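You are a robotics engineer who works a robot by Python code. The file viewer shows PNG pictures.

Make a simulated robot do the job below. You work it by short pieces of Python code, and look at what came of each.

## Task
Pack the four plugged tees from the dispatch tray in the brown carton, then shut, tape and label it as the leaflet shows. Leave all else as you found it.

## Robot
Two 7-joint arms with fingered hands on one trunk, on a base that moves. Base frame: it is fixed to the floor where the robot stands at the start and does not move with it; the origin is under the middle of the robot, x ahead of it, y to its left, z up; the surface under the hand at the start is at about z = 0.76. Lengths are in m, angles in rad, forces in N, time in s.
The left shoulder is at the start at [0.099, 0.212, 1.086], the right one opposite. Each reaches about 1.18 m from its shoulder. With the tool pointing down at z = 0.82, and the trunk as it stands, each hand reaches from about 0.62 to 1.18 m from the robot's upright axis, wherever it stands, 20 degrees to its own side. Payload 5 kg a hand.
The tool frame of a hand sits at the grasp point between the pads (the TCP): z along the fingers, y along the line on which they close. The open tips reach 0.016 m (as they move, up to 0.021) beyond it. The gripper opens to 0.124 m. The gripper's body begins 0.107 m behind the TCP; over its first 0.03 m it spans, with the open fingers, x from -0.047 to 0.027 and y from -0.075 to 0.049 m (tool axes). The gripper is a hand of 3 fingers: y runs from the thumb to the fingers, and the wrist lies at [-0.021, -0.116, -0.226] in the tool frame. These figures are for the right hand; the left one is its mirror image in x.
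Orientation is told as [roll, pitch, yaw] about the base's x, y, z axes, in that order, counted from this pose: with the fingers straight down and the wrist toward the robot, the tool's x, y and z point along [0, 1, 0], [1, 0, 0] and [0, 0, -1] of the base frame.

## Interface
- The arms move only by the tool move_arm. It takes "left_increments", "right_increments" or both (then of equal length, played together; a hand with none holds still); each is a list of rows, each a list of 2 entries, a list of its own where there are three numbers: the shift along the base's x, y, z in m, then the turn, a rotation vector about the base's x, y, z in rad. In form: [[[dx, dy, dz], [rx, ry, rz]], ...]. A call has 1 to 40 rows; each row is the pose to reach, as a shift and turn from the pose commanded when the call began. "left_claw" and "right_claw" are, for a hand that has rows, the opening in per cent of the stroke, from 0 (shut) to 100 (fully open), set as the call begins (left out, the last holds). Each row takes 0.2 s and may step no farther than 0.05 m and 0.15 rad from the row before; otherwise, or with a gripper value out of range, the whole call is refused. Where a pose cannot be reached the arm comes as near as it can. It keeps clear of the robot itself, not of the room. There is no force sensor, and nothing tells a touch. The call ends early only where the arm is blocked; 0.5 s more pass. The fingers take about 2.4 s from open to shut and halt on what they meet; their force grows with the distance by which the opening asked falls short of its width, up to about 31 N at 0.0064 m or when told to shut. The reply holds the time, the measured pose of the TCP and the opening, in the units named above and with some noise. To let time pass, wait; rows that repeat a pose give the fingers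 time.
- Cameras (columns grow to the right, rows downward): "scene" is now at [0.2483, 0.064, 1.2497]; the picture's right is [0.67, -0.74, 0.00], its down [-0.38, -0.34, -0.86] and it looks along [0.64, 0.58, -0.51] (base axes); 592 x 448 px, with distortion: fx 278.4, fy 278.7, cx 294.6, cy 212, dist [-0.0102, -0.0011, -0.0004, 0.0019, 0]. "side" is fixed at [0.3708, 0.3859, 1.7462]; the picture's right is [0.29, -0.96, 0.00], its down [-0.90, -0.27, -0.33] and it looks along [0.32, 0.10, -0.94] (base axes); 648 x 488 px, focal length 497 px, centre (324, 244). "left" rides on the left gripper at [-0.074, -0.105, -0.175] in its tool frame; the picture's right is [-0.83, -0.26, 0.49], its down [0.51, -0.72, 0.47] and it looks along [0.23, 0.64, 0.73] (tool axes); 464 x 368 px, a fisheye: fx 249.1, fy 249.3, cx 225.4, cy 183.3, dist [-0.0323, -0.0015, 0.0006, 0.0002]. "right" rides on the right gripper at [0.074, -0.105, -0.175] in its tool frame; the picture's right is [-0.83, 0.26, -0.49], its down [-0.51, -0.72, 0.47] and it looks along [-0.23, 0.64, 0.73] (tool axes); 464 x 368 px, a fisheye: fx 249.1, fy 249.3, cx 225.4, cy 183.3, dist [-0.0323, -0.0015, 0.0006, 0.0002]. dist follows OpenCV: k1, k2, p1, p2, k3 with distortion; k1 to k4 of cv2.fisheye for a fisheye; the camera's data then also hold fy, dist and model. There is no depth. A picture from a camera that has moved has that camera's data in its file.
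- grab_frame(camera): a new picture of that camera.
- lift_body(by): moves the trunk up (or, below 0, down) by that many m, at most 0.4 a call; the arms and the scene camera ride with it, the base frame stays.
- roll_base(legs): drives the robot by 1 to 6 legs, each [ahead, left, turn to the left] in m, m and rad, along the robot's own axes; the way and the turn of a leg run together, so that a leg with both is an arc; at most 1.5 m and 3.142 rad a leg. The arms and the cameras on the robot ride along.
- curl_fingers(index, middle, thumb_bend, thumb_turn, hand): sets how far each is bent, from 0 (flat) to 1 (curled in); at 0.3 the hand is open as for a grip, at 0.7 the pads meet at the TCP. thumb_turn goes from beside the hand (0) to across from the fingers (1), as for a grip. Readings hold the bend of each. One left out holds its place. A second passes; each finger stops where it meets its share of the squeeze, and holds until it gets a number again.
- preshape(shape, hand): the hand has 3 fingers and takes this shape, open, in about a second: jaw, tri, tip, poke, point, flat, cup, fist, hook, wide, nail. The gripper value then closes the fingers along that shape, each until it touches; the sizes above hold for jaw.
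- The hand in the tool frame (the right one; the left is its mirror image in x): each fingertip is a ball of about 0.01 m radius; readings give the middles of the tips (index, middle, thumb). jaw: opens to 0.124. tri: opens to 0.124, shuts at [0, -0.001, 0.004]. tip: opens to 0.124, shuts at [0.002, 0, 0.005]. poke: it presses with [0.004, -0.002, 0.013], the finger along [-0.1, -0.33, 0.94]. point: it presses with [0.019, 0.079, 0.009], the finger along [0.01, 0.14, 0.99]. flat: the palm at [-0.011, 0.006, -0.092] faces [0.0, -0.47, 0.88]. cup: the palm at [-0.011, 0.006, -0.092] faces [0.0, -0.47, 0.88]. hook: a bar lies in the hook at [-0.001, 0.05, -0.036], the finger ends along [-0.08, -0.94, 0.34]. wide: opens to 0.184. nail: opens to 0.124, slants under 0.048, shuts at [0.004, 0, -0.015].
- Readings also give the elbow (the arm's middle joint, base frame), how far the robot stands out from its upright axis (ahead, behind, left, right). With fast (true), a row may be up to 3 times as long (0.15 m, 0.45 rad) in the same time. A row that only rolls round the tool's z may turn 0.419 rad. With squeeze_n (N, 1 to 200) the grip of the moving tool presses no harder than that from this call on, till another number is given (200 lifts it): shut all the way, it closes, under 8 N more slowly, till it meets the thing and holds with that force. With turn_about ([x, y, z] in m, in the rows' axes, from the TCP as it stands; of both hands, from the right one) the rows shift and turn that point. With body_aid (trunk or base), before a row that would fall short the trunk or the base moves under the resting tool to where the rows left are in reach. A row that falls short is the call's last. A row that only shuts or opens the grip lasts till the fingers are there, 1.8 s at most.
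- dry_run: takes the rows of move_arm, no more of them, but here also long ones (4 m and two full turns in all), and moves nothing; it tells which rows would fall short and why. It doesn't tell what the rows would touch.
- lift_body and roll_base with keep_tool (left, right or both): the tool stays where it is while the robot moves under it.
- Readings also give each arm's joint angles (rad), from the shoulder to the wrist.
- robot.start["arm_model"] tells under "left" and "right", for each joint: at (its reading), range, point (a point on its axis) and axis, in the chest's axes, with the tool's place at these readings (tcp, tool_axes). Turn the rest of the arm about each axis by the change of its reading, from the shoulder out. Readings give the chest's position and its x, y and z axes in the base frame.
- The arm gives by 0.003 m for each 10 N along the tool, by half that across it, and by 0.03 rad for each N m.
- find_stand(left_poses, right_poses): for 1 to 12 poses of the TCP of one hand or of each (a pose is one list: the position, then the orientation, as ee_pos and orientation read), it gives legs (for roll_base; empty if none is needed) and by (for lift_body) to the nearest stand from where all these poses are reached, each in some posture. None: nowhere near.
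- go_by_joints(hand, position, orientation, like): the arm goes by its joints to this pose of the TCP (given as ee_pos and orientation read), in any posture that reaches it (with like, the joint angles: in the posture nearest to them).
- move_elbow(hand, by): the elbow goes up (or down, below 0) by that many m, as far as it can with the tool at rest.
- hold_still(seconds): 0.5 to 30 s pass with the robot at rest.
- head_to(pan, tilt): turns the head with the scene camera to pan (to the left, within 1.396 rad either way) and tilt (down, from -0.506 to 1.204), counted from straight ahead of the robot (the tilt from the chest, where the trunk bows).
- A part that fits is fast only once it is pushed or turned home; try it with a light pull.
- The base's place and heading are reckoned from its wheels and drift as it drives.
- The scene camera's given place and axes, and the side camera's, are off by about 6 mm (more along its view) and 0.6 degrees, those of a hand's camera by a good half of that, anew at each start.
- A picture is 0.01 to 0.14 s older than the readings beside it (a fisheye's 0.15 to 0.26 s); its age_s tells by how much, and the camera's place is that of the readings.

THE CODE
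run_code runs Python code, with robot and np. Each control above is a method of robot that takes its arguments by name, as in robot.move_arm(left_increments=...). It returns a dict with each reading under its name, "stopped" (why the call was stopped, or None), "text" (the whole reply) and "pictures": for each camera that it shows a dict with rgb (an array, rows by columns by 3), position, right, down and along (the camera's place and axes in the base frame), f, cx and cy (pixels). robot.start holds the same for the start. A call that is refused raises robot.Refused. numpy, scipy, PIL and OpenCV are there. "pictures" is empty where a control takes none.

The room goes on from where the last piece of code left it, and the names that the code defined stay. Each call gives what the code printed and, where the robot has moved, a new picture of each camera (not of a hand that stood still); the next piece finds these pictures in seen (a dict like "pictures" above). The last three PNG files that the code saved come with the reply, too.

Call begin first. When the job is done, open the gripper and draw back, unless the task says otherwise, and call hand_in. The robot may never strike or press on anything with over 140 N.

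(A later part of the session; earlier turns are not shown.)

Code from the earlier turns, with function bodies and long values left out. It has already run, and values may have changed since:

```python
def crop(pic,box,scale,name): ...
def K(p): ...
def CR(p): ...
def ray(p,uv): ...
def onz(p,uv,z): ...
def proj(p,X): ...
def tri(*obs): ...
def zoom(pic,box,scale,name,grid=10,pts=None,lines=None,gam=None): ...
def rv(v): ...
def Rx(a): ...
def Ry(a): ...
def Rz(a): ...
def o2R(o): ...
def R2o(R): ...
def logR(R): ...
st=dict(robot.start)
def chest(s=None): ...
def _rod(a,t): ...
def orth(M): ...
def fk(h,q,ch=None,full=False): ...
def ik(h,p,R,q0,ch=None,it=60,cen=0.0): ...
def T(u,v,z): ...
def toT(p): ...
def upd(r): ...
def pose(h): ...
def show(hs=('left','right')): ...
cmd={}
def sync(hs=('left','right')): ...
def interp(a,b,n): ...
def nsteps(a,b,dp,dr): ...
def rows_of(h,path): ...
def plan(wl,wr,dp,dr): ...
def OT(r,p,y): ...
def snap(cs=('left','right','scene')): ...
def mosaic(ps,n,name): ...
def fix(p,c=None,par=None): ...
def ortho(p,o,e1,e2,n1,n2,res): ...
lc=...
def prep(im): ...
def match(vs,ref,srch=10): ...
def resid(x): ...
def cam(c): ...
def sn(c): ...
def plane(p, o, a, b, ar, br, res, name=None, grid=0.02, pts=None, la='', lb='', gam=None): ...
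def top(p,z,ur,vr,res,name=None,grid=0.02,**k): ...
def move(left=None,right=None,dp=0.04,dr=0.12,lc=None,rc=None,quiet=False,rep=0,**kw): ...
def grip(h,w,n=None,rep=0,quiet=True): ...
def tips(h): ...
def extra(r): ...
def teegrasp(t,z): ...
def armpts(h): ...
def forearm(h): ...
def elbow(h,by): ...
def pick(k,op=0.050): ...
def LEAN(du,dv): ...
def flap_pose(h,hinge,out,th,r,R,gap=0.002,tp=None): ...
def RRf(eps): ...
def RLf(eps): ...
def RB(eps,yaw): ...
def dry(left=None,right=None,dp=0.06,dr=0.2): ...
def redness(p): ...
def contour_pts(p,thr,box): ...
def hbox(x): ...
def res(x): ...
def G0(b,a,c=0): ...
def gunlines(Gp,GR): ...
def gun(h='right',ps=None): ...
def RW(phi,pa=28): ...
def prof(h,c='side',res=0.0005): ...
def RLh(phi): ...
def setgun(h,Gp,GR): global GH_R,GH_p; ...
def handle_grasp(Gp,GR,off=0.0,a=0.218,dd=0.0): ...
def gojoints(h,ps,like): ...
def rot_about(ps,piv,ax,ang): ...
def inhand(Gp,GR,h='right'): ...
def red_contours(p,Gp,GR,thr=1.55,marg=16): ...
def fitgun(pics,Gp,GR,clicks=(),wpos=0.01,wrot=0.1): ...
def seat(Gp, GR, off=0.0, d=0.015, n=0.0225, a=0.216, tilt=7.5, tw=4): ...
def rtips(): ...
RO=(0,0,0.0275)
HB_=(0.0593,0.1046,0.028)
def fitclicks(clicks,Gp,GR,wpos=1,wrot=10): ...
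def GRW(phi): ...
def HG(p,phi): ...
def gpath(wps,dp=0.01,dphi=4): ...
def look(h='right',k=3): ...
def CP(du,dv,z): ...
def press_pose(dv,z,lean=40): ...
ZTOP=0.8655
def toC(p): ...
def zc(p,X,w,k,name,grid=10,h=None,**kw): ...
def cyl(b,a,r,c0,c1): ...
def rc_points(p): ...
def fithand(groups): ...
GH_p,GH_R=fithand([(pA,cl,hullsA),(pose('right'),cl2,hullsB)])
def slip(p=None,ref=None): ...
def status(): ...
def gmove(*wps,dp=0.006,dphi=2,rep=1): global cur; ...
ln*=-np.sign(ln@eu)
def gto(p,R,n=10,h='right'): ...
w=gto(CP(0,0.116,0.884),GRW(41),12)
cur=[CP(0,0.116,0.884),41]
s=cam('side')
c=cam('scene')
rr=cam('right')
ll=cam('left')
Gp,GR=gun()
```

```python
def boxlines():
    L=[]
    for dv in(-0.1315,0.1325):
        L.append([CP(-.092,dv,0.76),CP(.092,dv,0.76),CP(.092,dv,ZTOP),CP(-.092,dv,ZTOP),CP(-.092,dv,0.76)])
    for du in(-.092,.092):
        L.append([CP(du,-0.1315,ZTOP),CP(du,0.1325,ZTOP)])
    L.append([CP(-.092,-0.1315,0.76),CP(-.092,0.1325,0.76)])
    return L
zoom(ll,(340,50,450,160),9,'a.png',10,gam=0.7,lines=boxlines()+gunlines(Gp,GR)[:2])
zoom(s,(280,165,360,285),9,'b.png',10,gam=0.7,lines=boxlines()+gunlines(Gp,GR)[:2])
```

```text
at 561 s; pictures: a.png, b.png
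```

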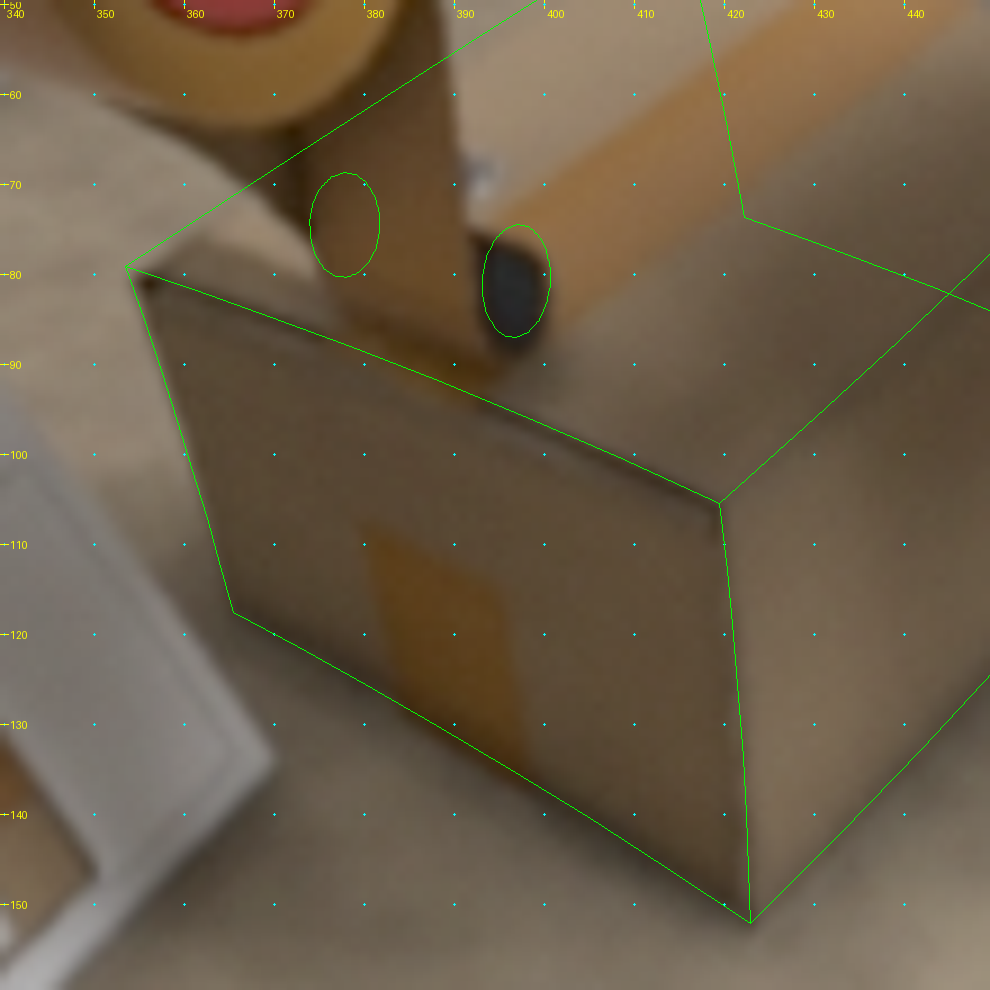

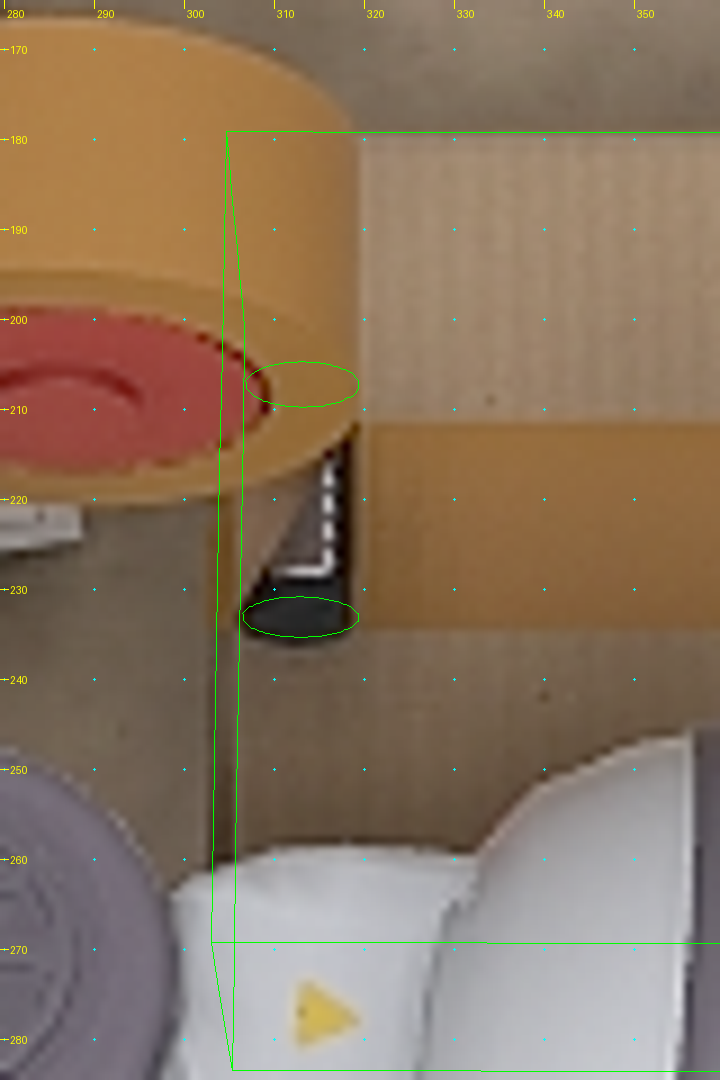

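```python
gmove(((0,0.134,0.8825),41),((0,0.145,0.877),41),((0,0.150,0.868),41),((0,0.150,0.860),41),dp=0.004)
status(); rtips(); forearm('right')
def vw():
    global s,ll,Gp,GR
    s=cam('side'); ll=cam('left'); Gp,GR=gun()
    zoom(ll,(330,40,450,160),8,'a.png',10,gam=0.7,lines=gunlines(Gp,GR)[:2])
    zoom(s,(250,165,350,265),9,'b.png',10,gam=0.7,lines=gunlines(Gp,GR)[:2])
vw()
```

```text
roller(rigid) [-0.0007  0.1492  0.8615] rot err [-0.002  0.004  0.005] pos err [-0.0011 -0.0003  0.0009] slip [[0.0, 0.75], [-0.25, 0.5]]
  R tips [(0.0104, -0.0008, 0.0359), (-0.0145, -0.0115, 0.0256), (0.0621, 0.0655, 0.0105)]
right elbow [ 0.552 -0.087  1.05 ] bulge [0.63  0.148 1.03 ] wrist [0.668 0.34  1.03 ]
at 565 s; pictures: scene, right, side, a.png, b.png
```

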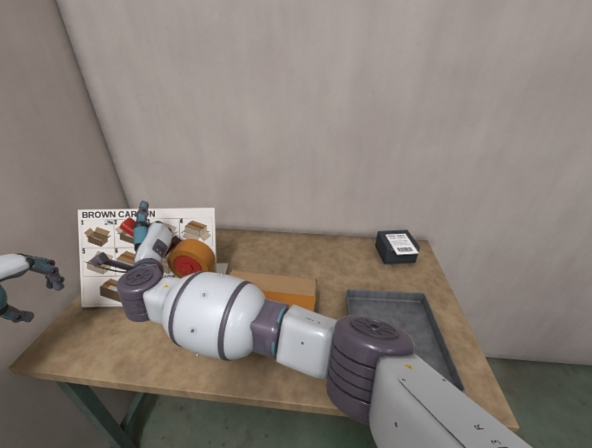

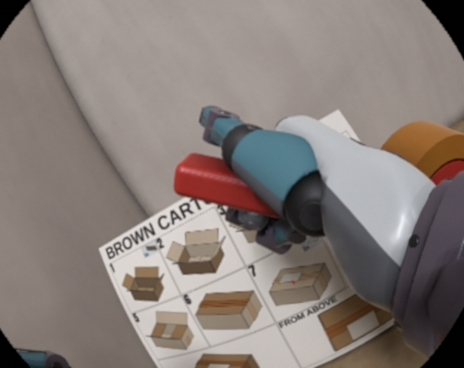

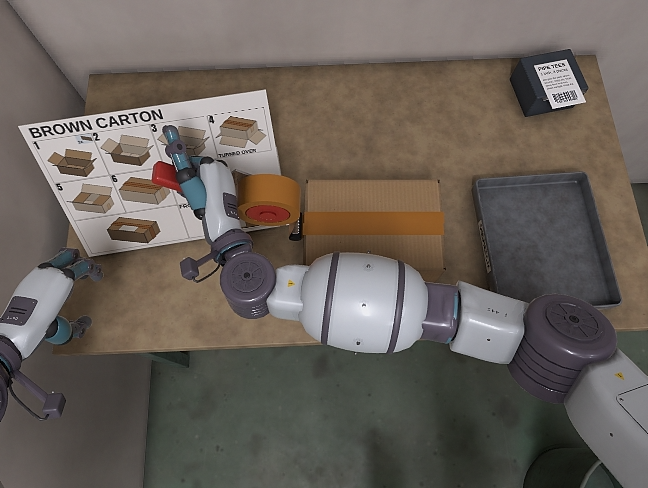

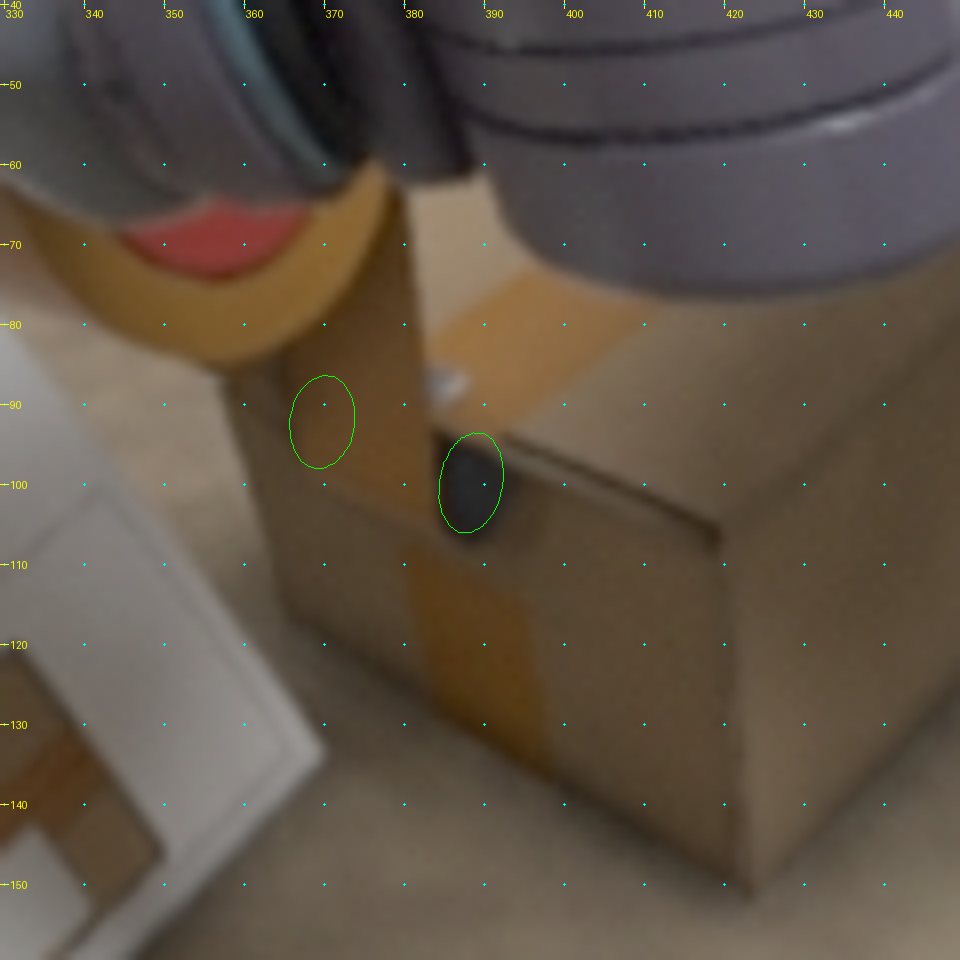

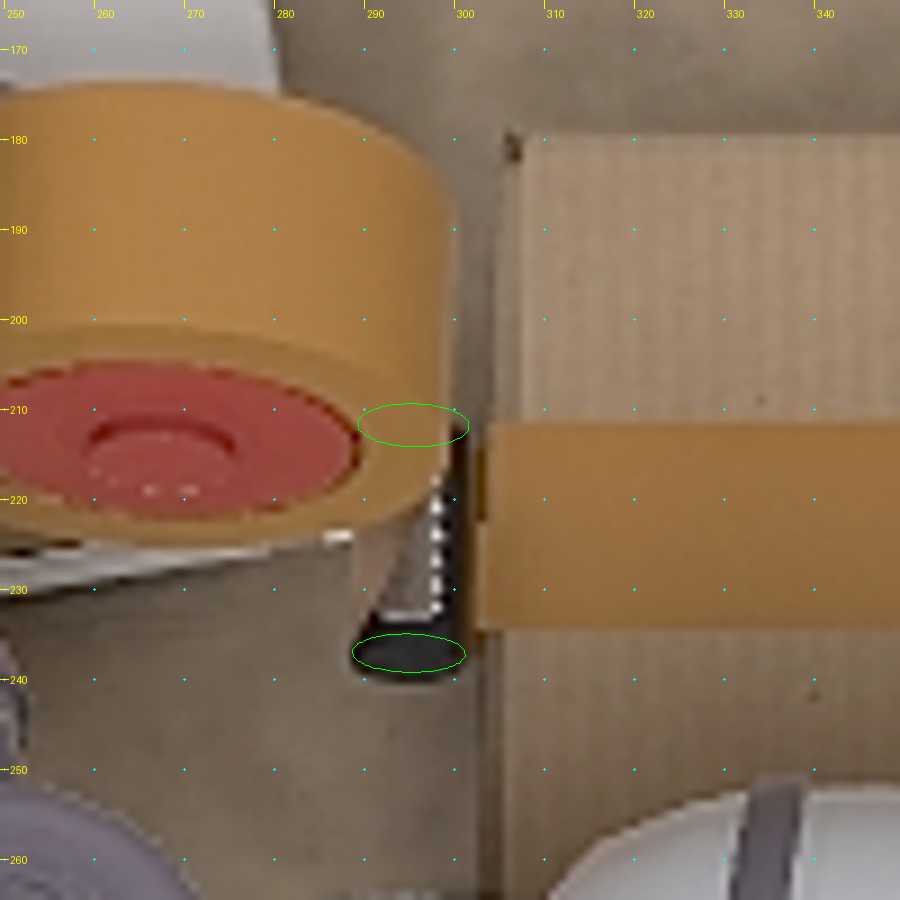

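```python
p,R=HG(CP(0,0.143,0.805),41)
for t in st['right_fingertips']:
    X=p+R@np.array(t); print(toT(X).round(3),((X-lc[0])@ln).round(3))
gmove(((0,0.1425,0.860),41),dp=0.003,rep=2)
status()
gmove(((0,0.1425,0.838),41),dp=0.003)
status(); rtips(); forearm('right'); vw()
```

```text
[0.835 0.44  0.977] 0.124
[0.827 0.42  0.958] 0.124
[0.895 0.441 1.041] 0.104
roller(rigid) [-0.0021  0.1432  0.859 ] rot err [0.002 0.005 0.001] pos err [-0.0014  0.0005 -0.0008] slip [[0.75, 3.0], [-0.25, -0.5]]
roller(rigid) [-0.0013  0.1415  0.8398] rot err [0.002 0.005 0.001] pos err [-0.0006 -0.0012  0.002 ] slip [[1.0, 3.25], [0.0, -0.75]]
  R tips [(0.0104, -0.0008, 0.0359), (-0.015, -0.0099, 0.0266), (0.0618, 0.0665, 0.0104)]
right elbow [ 0.547 -0.092  1.04 ] bulge [0.627 0.143 1.013] wrist [0.668 0.333 1.008]
at 570 s; pictures: scene, right, side, a.png, b.png
```

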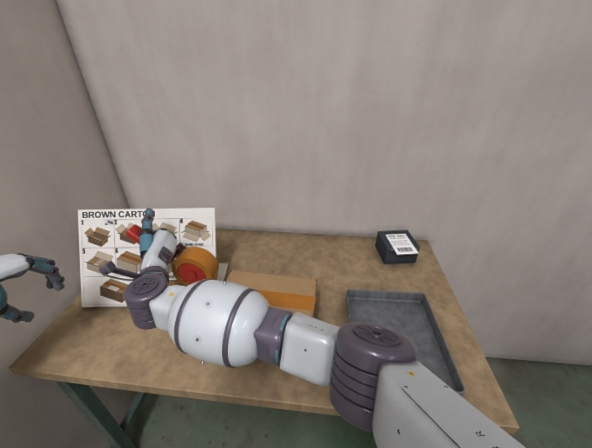

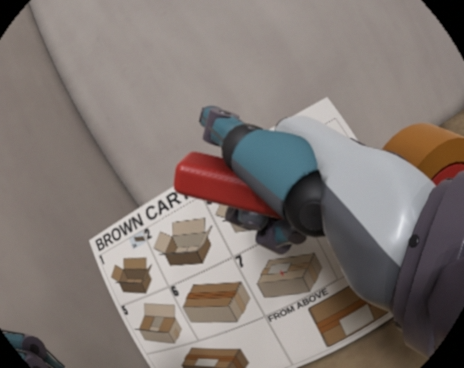

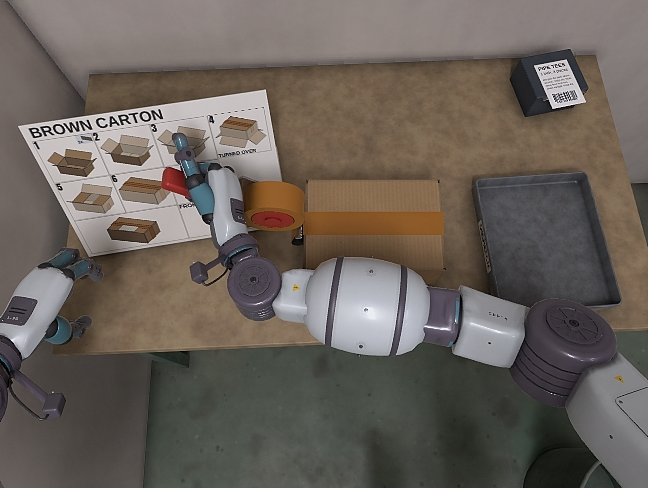

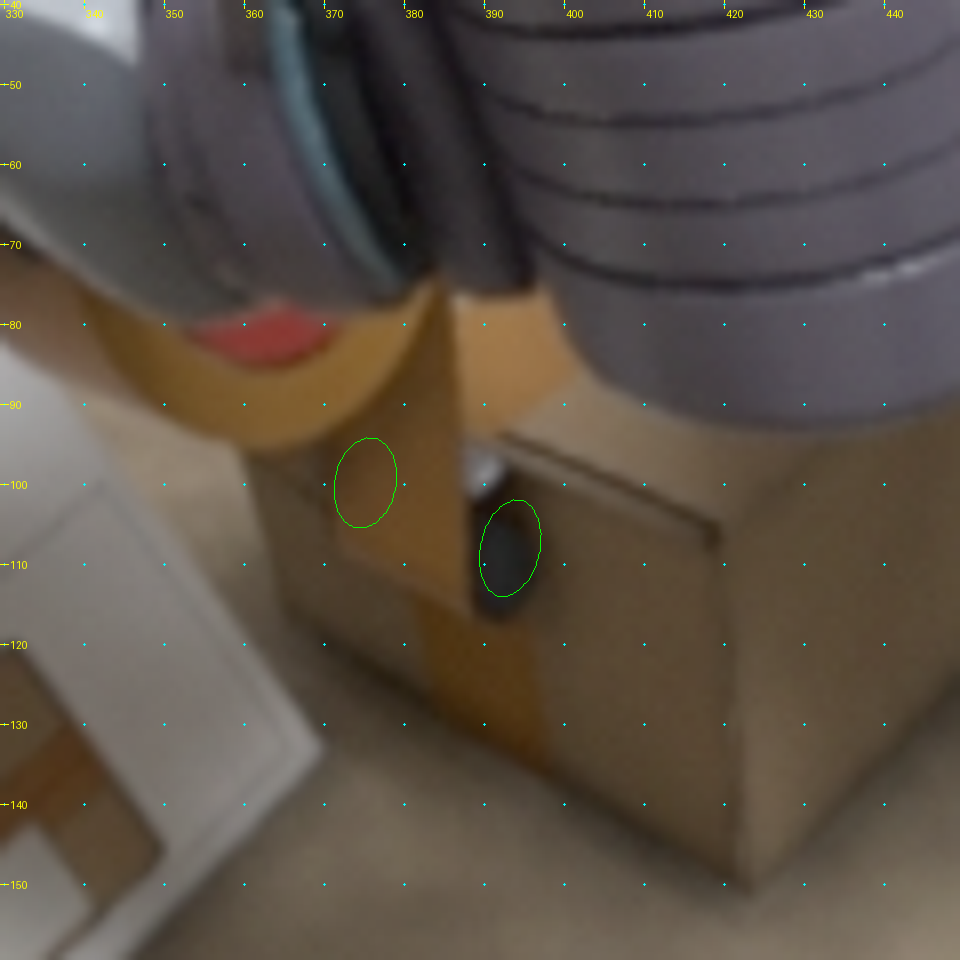

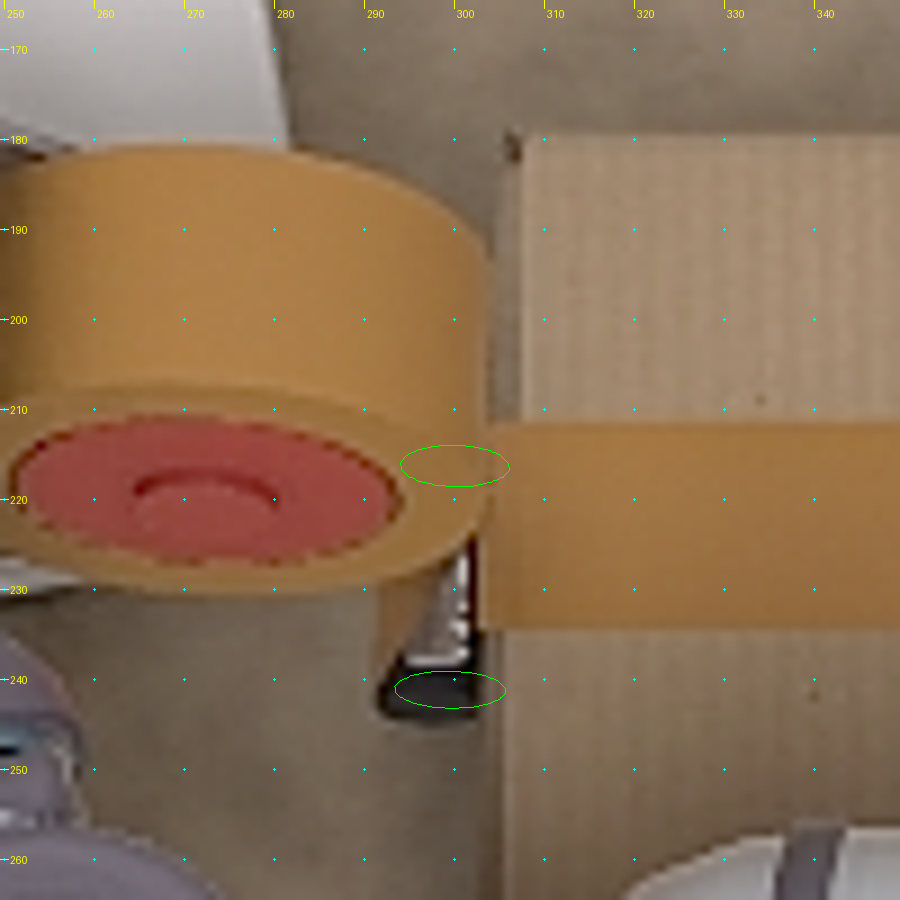

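```python
gmove(((0,0.139,0.838),41),dp=0.003,rep=2); status()
gmove(((0,0.139,0.856),41),dp=0.003,rep=1); status()
gmove(((0,0.138,0.835),41),dp=0.003,rep=1); status()
gmove(((0,0.138,0.812),41),dp=0.003,rep=1); status()
rtips(); forearm('right'); vw()
```

```text
roller(rigid) [-0.002   0.1402  0.8389] rot err [0.007 0.005 0.002] pos err [-0.0016  0.0003  0.0022] slip [[2.0, 4.0], [0.25, -2.0]]
roller(rigid) [-0.0035  0.1399  0.8559] rot err [0.006 0.003 0.002] pos err [-0.0033  0.0002  0.0011] slip [[2.0, 4.0], [0.5, -2.25]]
roller(rigid) [-0.002   0.1387  0.8323] rot err [0.009 0.004 0.   ] pos err [-0.0014 -0.0005 -0.001 ] slip [[2.0, 4.5], [0.5, -2.75]]
roller(rigid) [-0.0002  0.1391  0.8116] rot err [0.008 0.003 0.003] pos err [-0.0003  0.0001  0.0012] slip [[2.0, 4.5], [0.75, -2.5]]
  R tips [(0.0104, -0.0008, 0.0359), (-0.015, -0.0099, 0.0266), (0.0618, 0.0665, 0.0104)]
right elbow [ 0.54  -0.093  1.028] bulge [0.624 0.139 0.992] wrist [0.668 0.329 0.98 ]
at 578 s; pictures: scene, right, side, a.png, b.png
```

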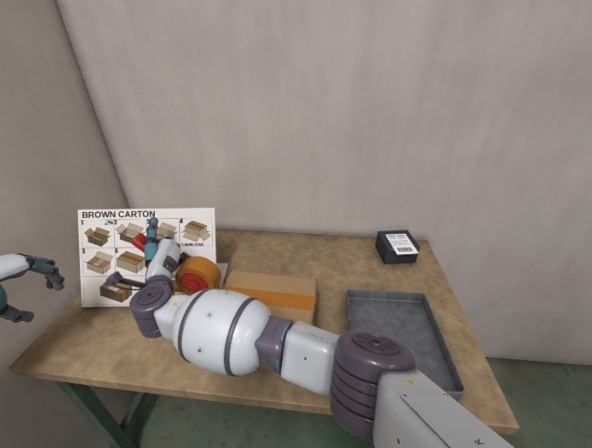

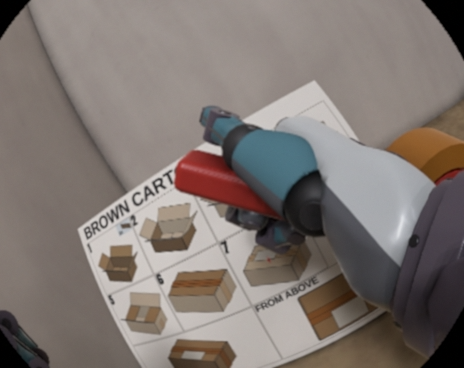

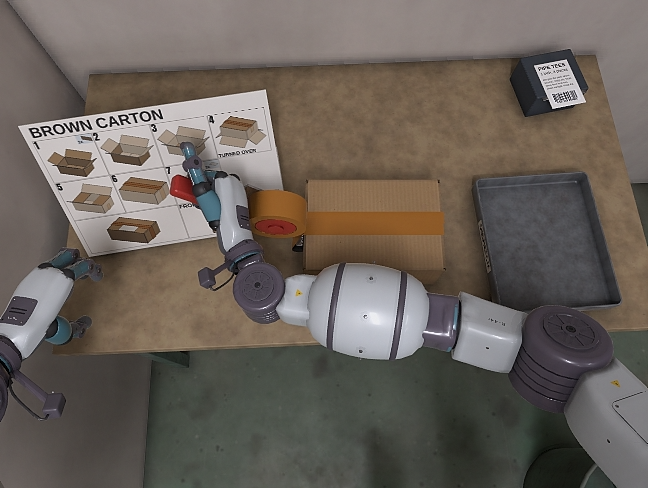

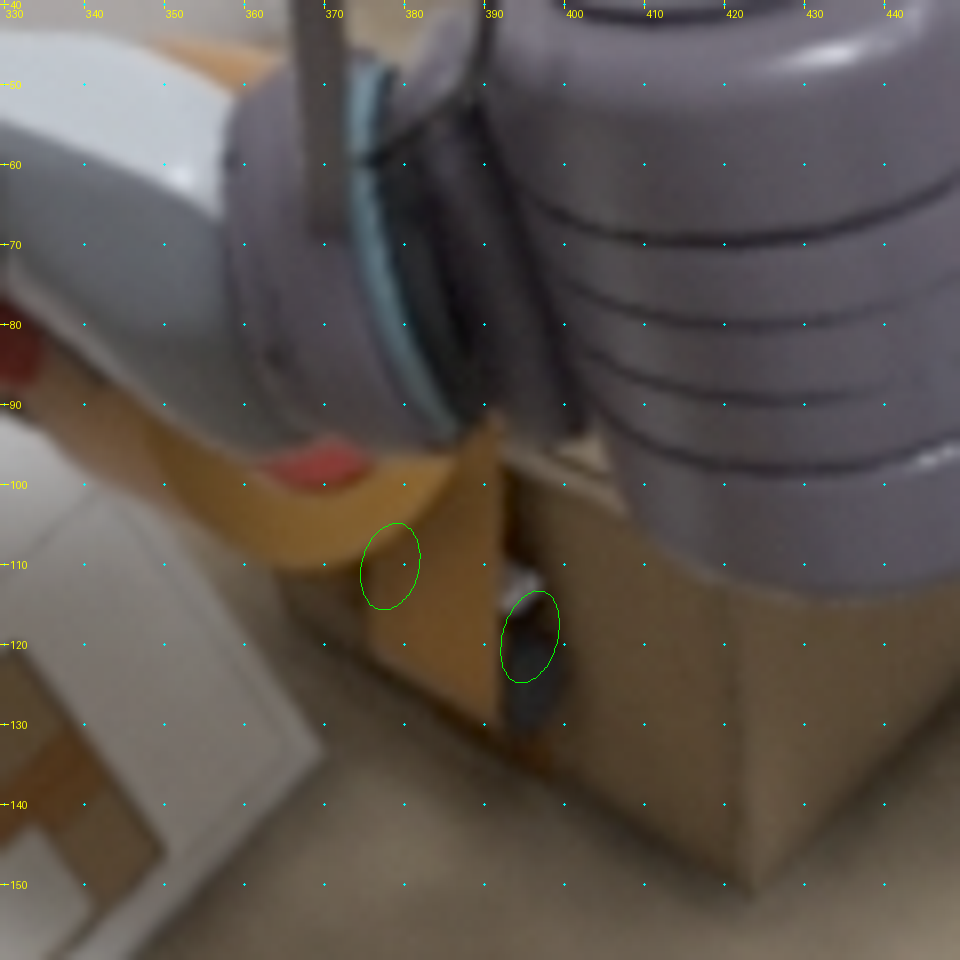

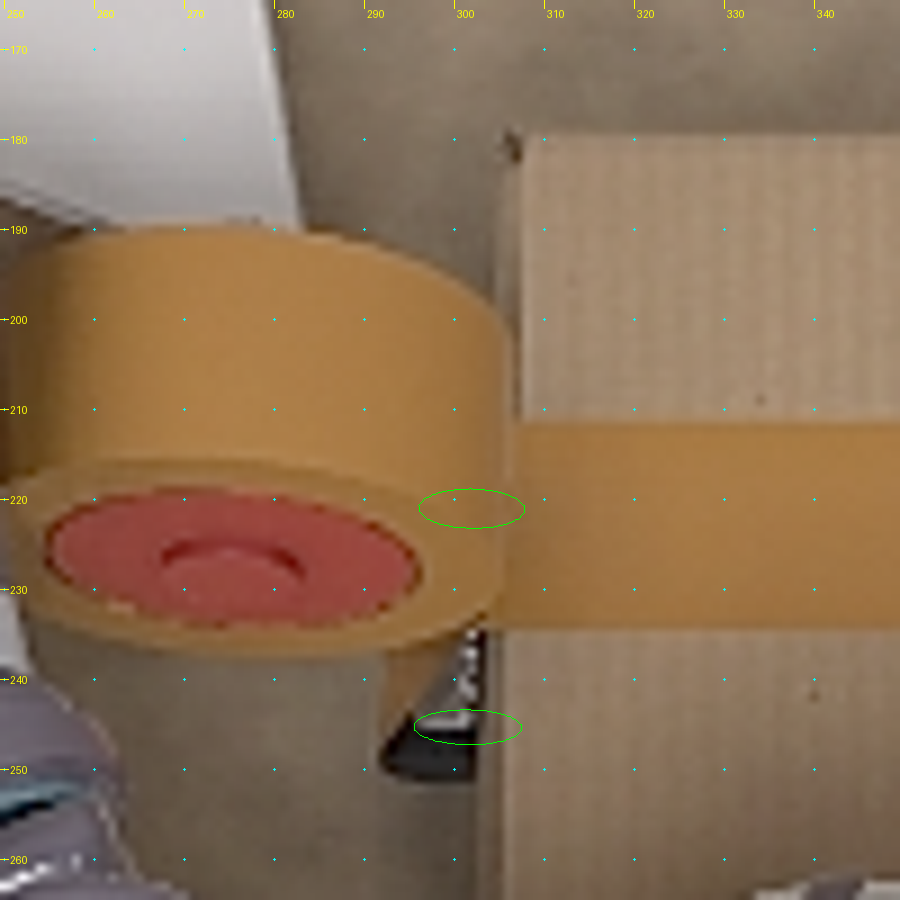

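```python
print(dry(right=gpath([tuple(cur),(CP(0,0.137,0.812),62)],0.006,2)))
gmove(((0,0.138,0.811),49),dphi=1.5,rep=1); status()
gmove(((0,0.1375,0.810),55),dphi=1,rep=1); status()
rtips(); forearm('right'); vw()
```

```text
['every row is in reach']
True
roller(rigid) [-0.0027  0.1391  0.8123] rot err [ 0.003  0.007 -0.004] pos err [-0.0007  0.0006  0.0015] slip [[1.75, 4.5], [0.25, -2.75]]
roller(rigid) [-0.0041  0.1382  0.8142] rot err [-0.007  0.004 -0.006] pos err [-0.0023  0.002   0.0029] slip [[1.5, 4.5], [-0.5, -3.5]]
  R tips [(0.0092, -0.0024, 0.0363), (-0.0152, -0.0095, 0.0276), (0.0618, 0.0665, 0.0104)]
right elbow [ 0.54  -0.135  1.009] bulge [0.621 0.099 0.988] wrist [0.663 0.29  0.99 ]
at 582 s; pictures: scene, right, side, a.png, b.png
```

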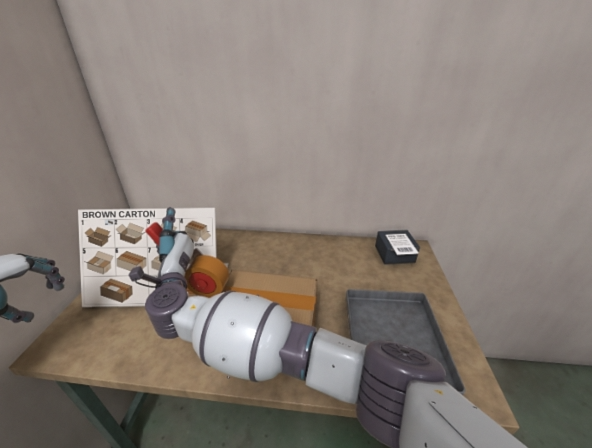

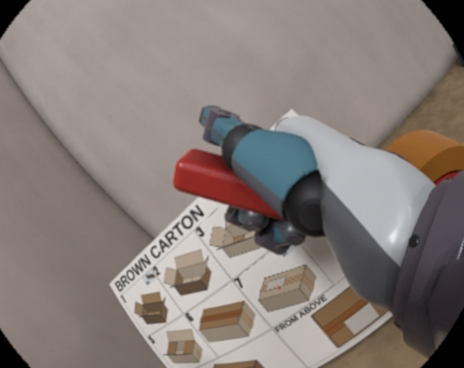

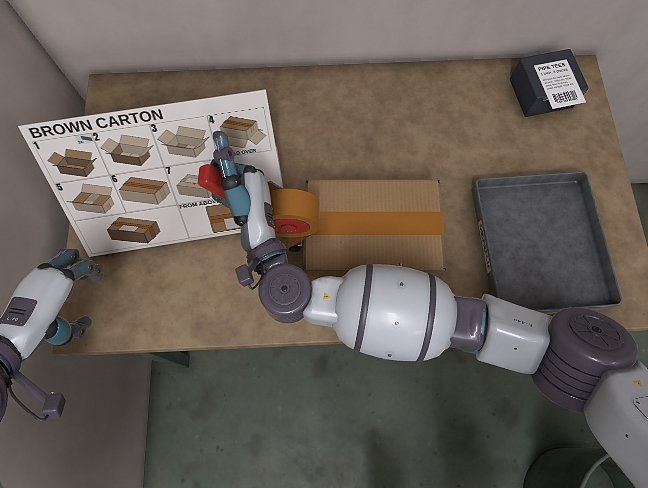

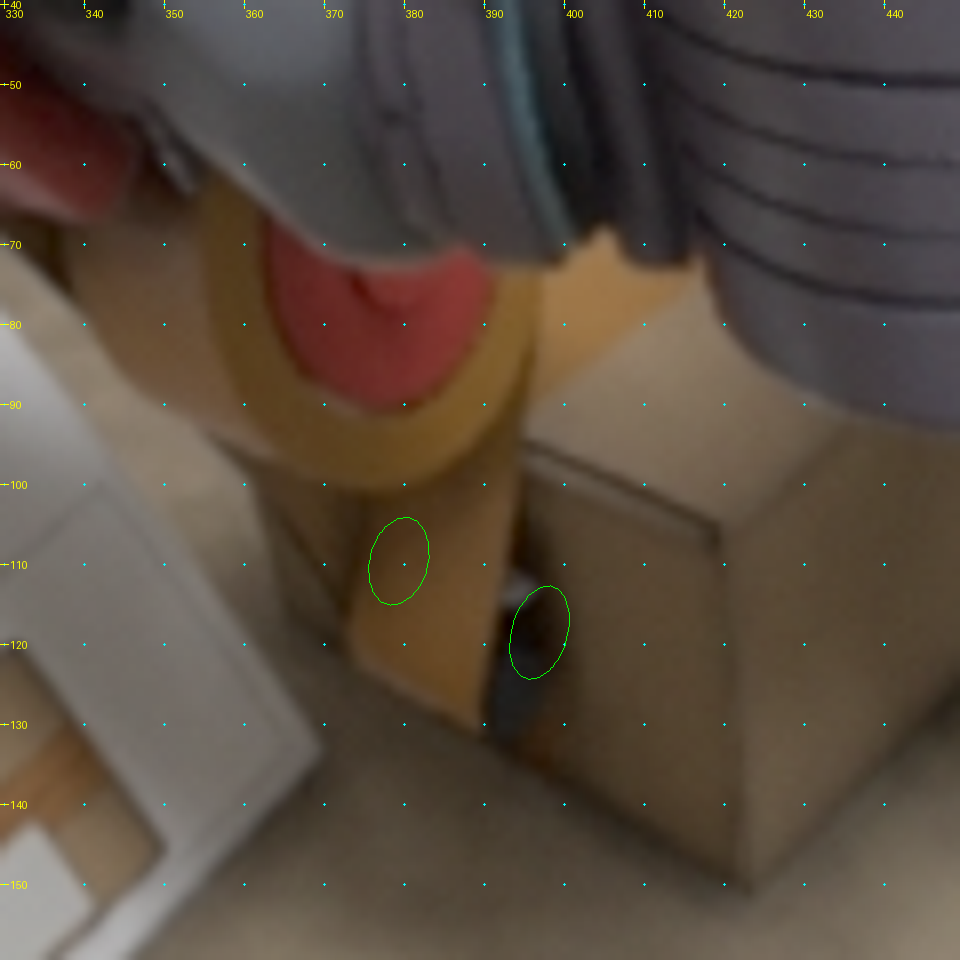

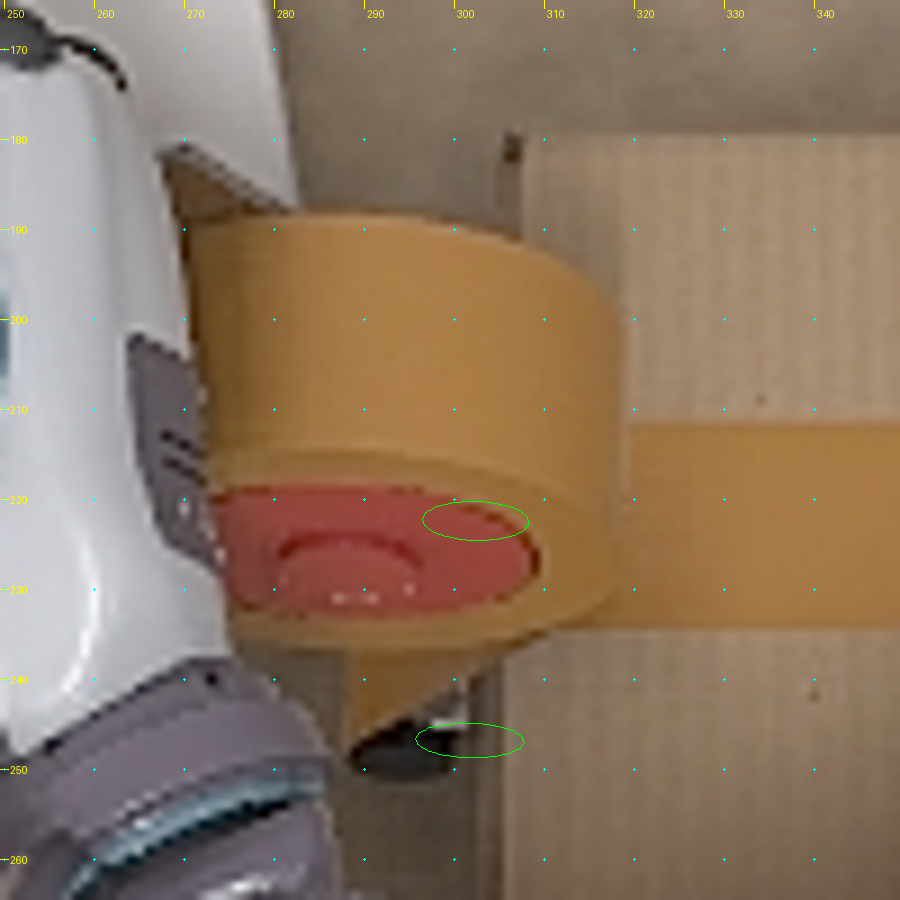

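```python
c=cam('scene')
zoom(s,(180,130,330,270),7,'a.png',10,gam=0.7,lines=gunlines(Gp,GR))
zoom(c,(130,200,260,330),7,'b.png',10,gam=0.7,lines=gunlines(Gp,GR))
Gq,GRq=fitclicks([(s,HB_,(288,227.5)),(s,RO,(294,249)),(ll,HB_,(378,74)),(ll,RO,(393,125))],Gp,GR,wpos=0.01,wrot=0.05)
print(toC(Gq),np.degrees(np.arcsin(GRq[2,1])),toC(Gq+GRq@np.array([0.0593,0.1046,0])), toT(GRq[:,2]))
```

```text
click resid [1.1 1.5 1.4 1.7]
[-0.0026  0.1515  0.8029] 56.813666067416676 [-0.0035  0.1591  0.9229] [-0.9973  0.0725 -0.0079]
at 582 s; pictures: a.png, b.png
```

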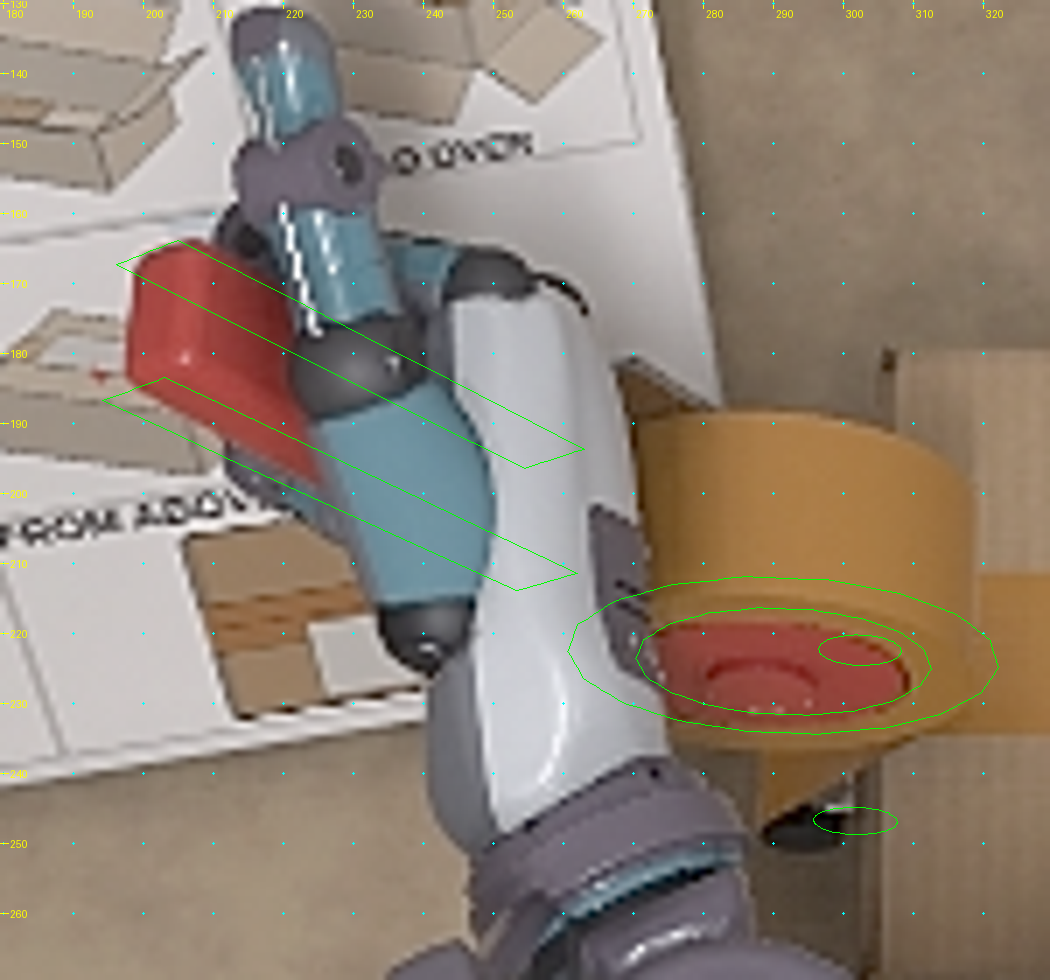

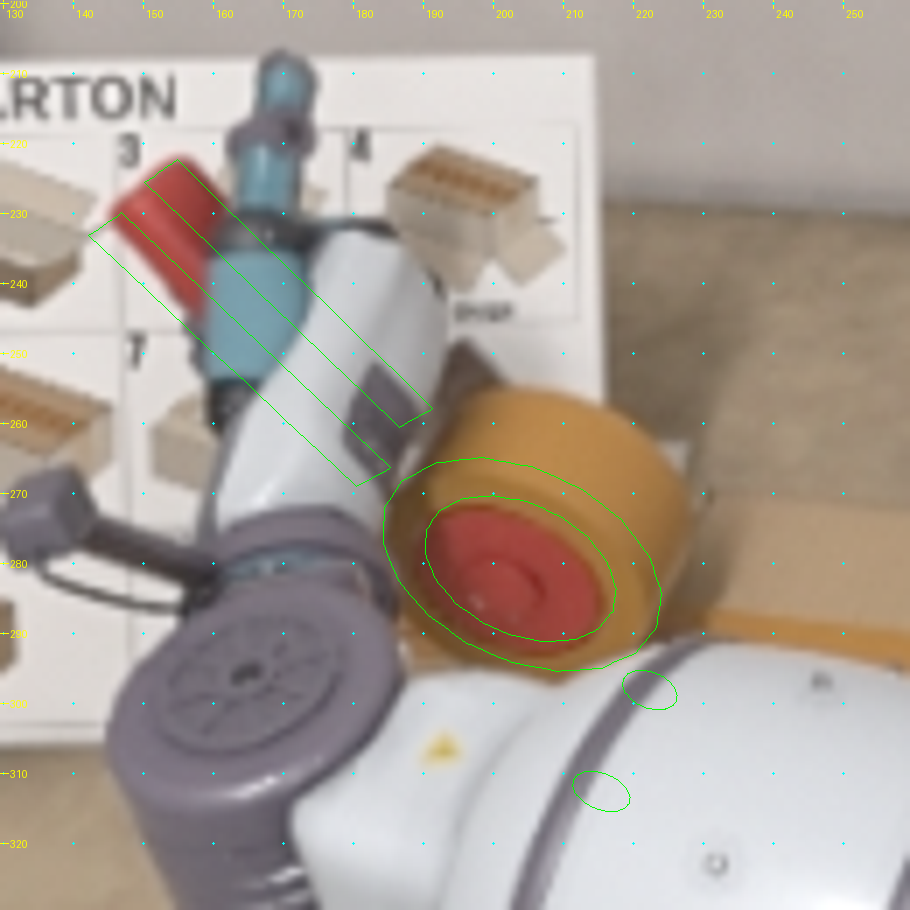

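```python
gmove(((0,0.148,0.811),54),((0,0.165,0.812),52),dp=0.003,rep=1); status()
rtips(); forearm('right'); vw()
```

```text
roller(rigid) [-0.0038  0.1638  0.8143] rot err [-0.004  0.007 -0.004] pos err [-0.0018 -0.0004  0.0012] slip [[2.5, 4.5], [0.25, -1.5]]
  R tips [(0.0092, -0.0024, 0.0363), (-0.0157, -0.0106, 0.0272), (0.0618, 0.0665, 0.0104)]
right elbow [ 0.537 -0.099  1.019] bulge [0.621 0.134 0.992] wrist [0.666 0.324 0.988]
at 585 s; pictures: scene, right, side, a.png, b.png
```

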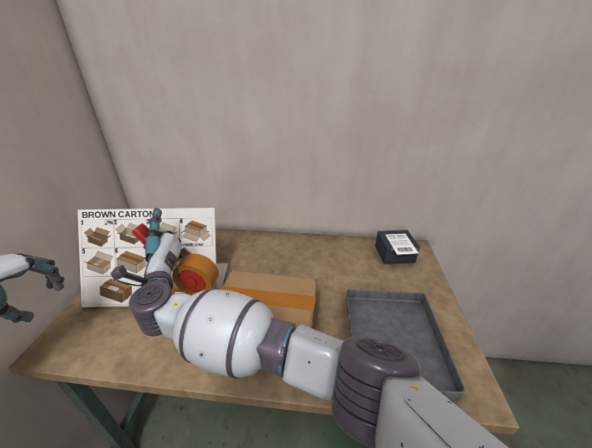

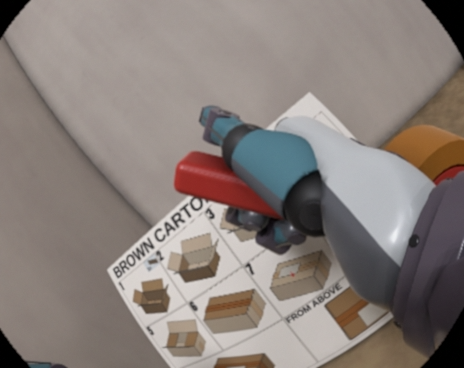

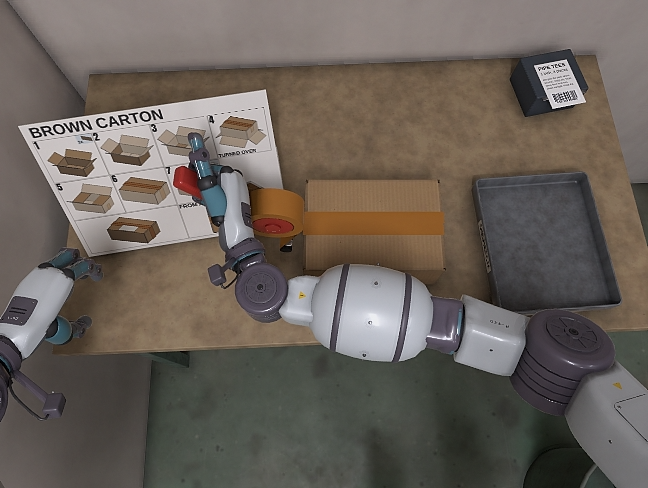

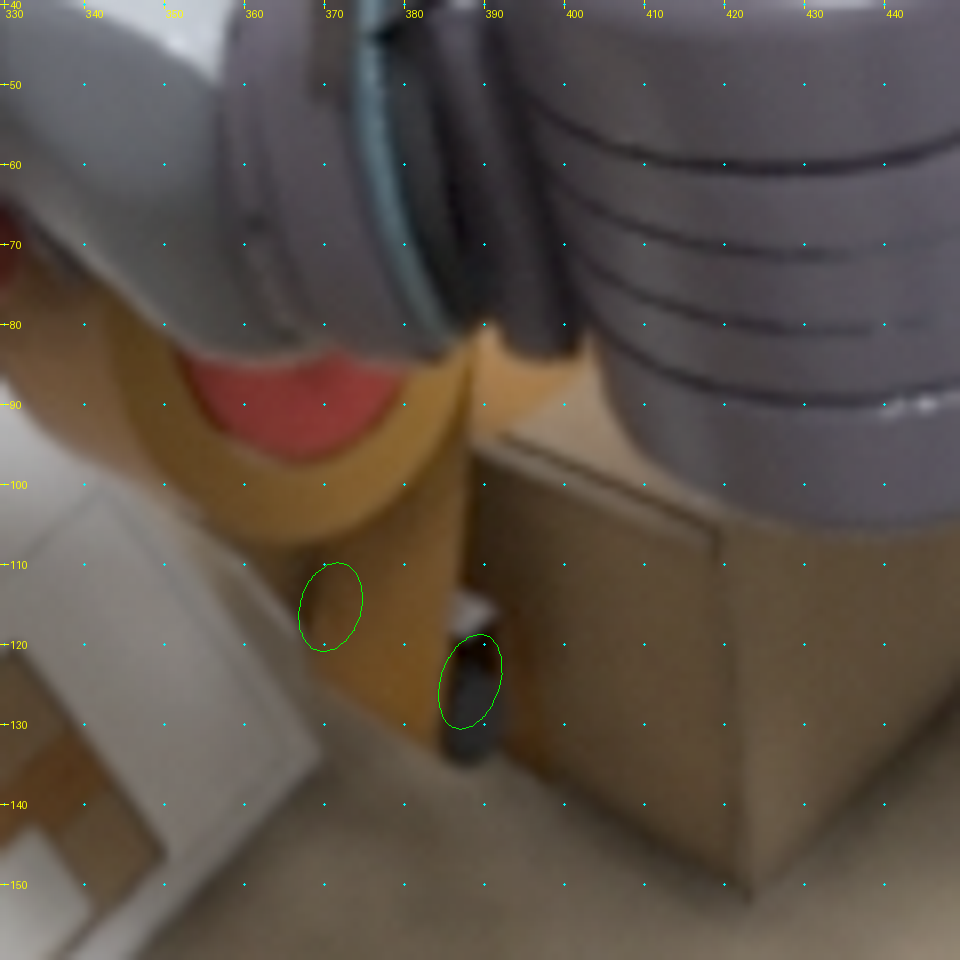

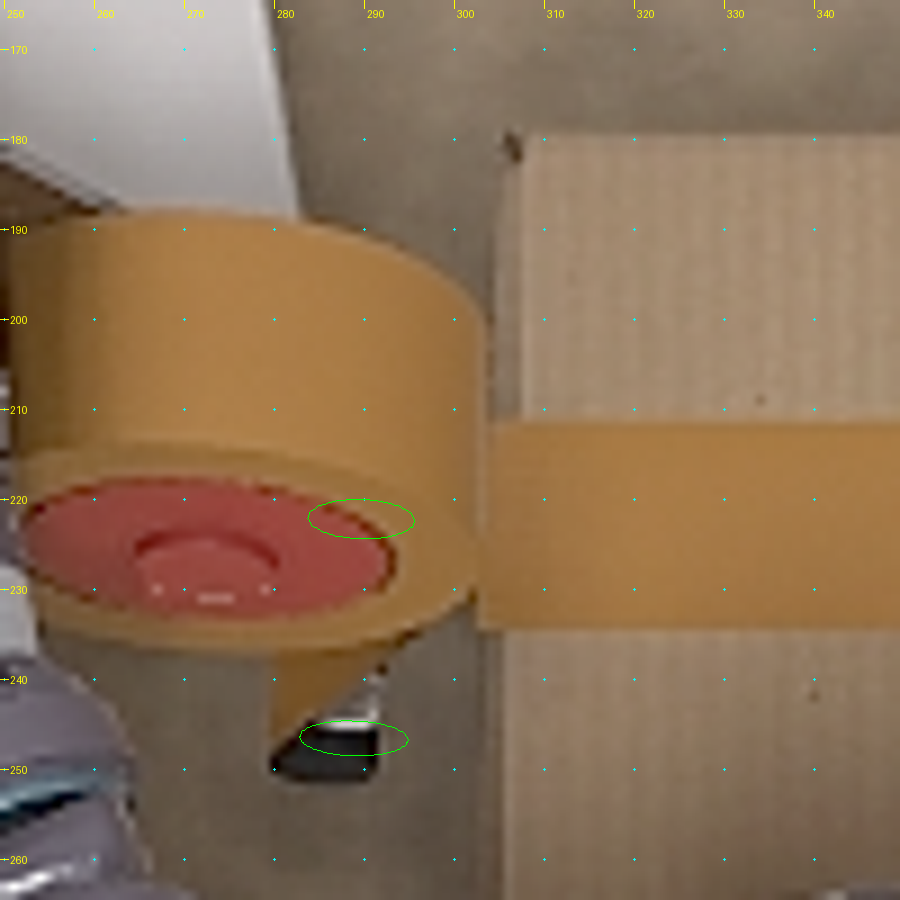

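```python
def avg(cn,n=6):
    ps=[cam(cn) for _ in range(n)]; p=dict(ps[-1]); p['rgb']=np.mean([q['rgb'].astype(float) for q in ps],0).astype(np.uint8); return p
def chroma(p):
    a=p['rgb'].astype(float)+1; q=dict(p); q['rgb']=np.clip(a/a.sum(2,keepdims=True)*400,0,255).astype(np.uint8); return q
la=avg('left')
lane=[[CP(du,0.133,z) for z in(0.76,0.8655)] for du in(-.024,.024)]
zoom(la,(360,80,430,150),13,'a.png',10,gam=0.5,lines=lane)
zoom(chroma(la),(360,80,430,150),13,'b.png',10,lines=lane)
```

```text
at 585 s; pictures: a.png, b.png
```

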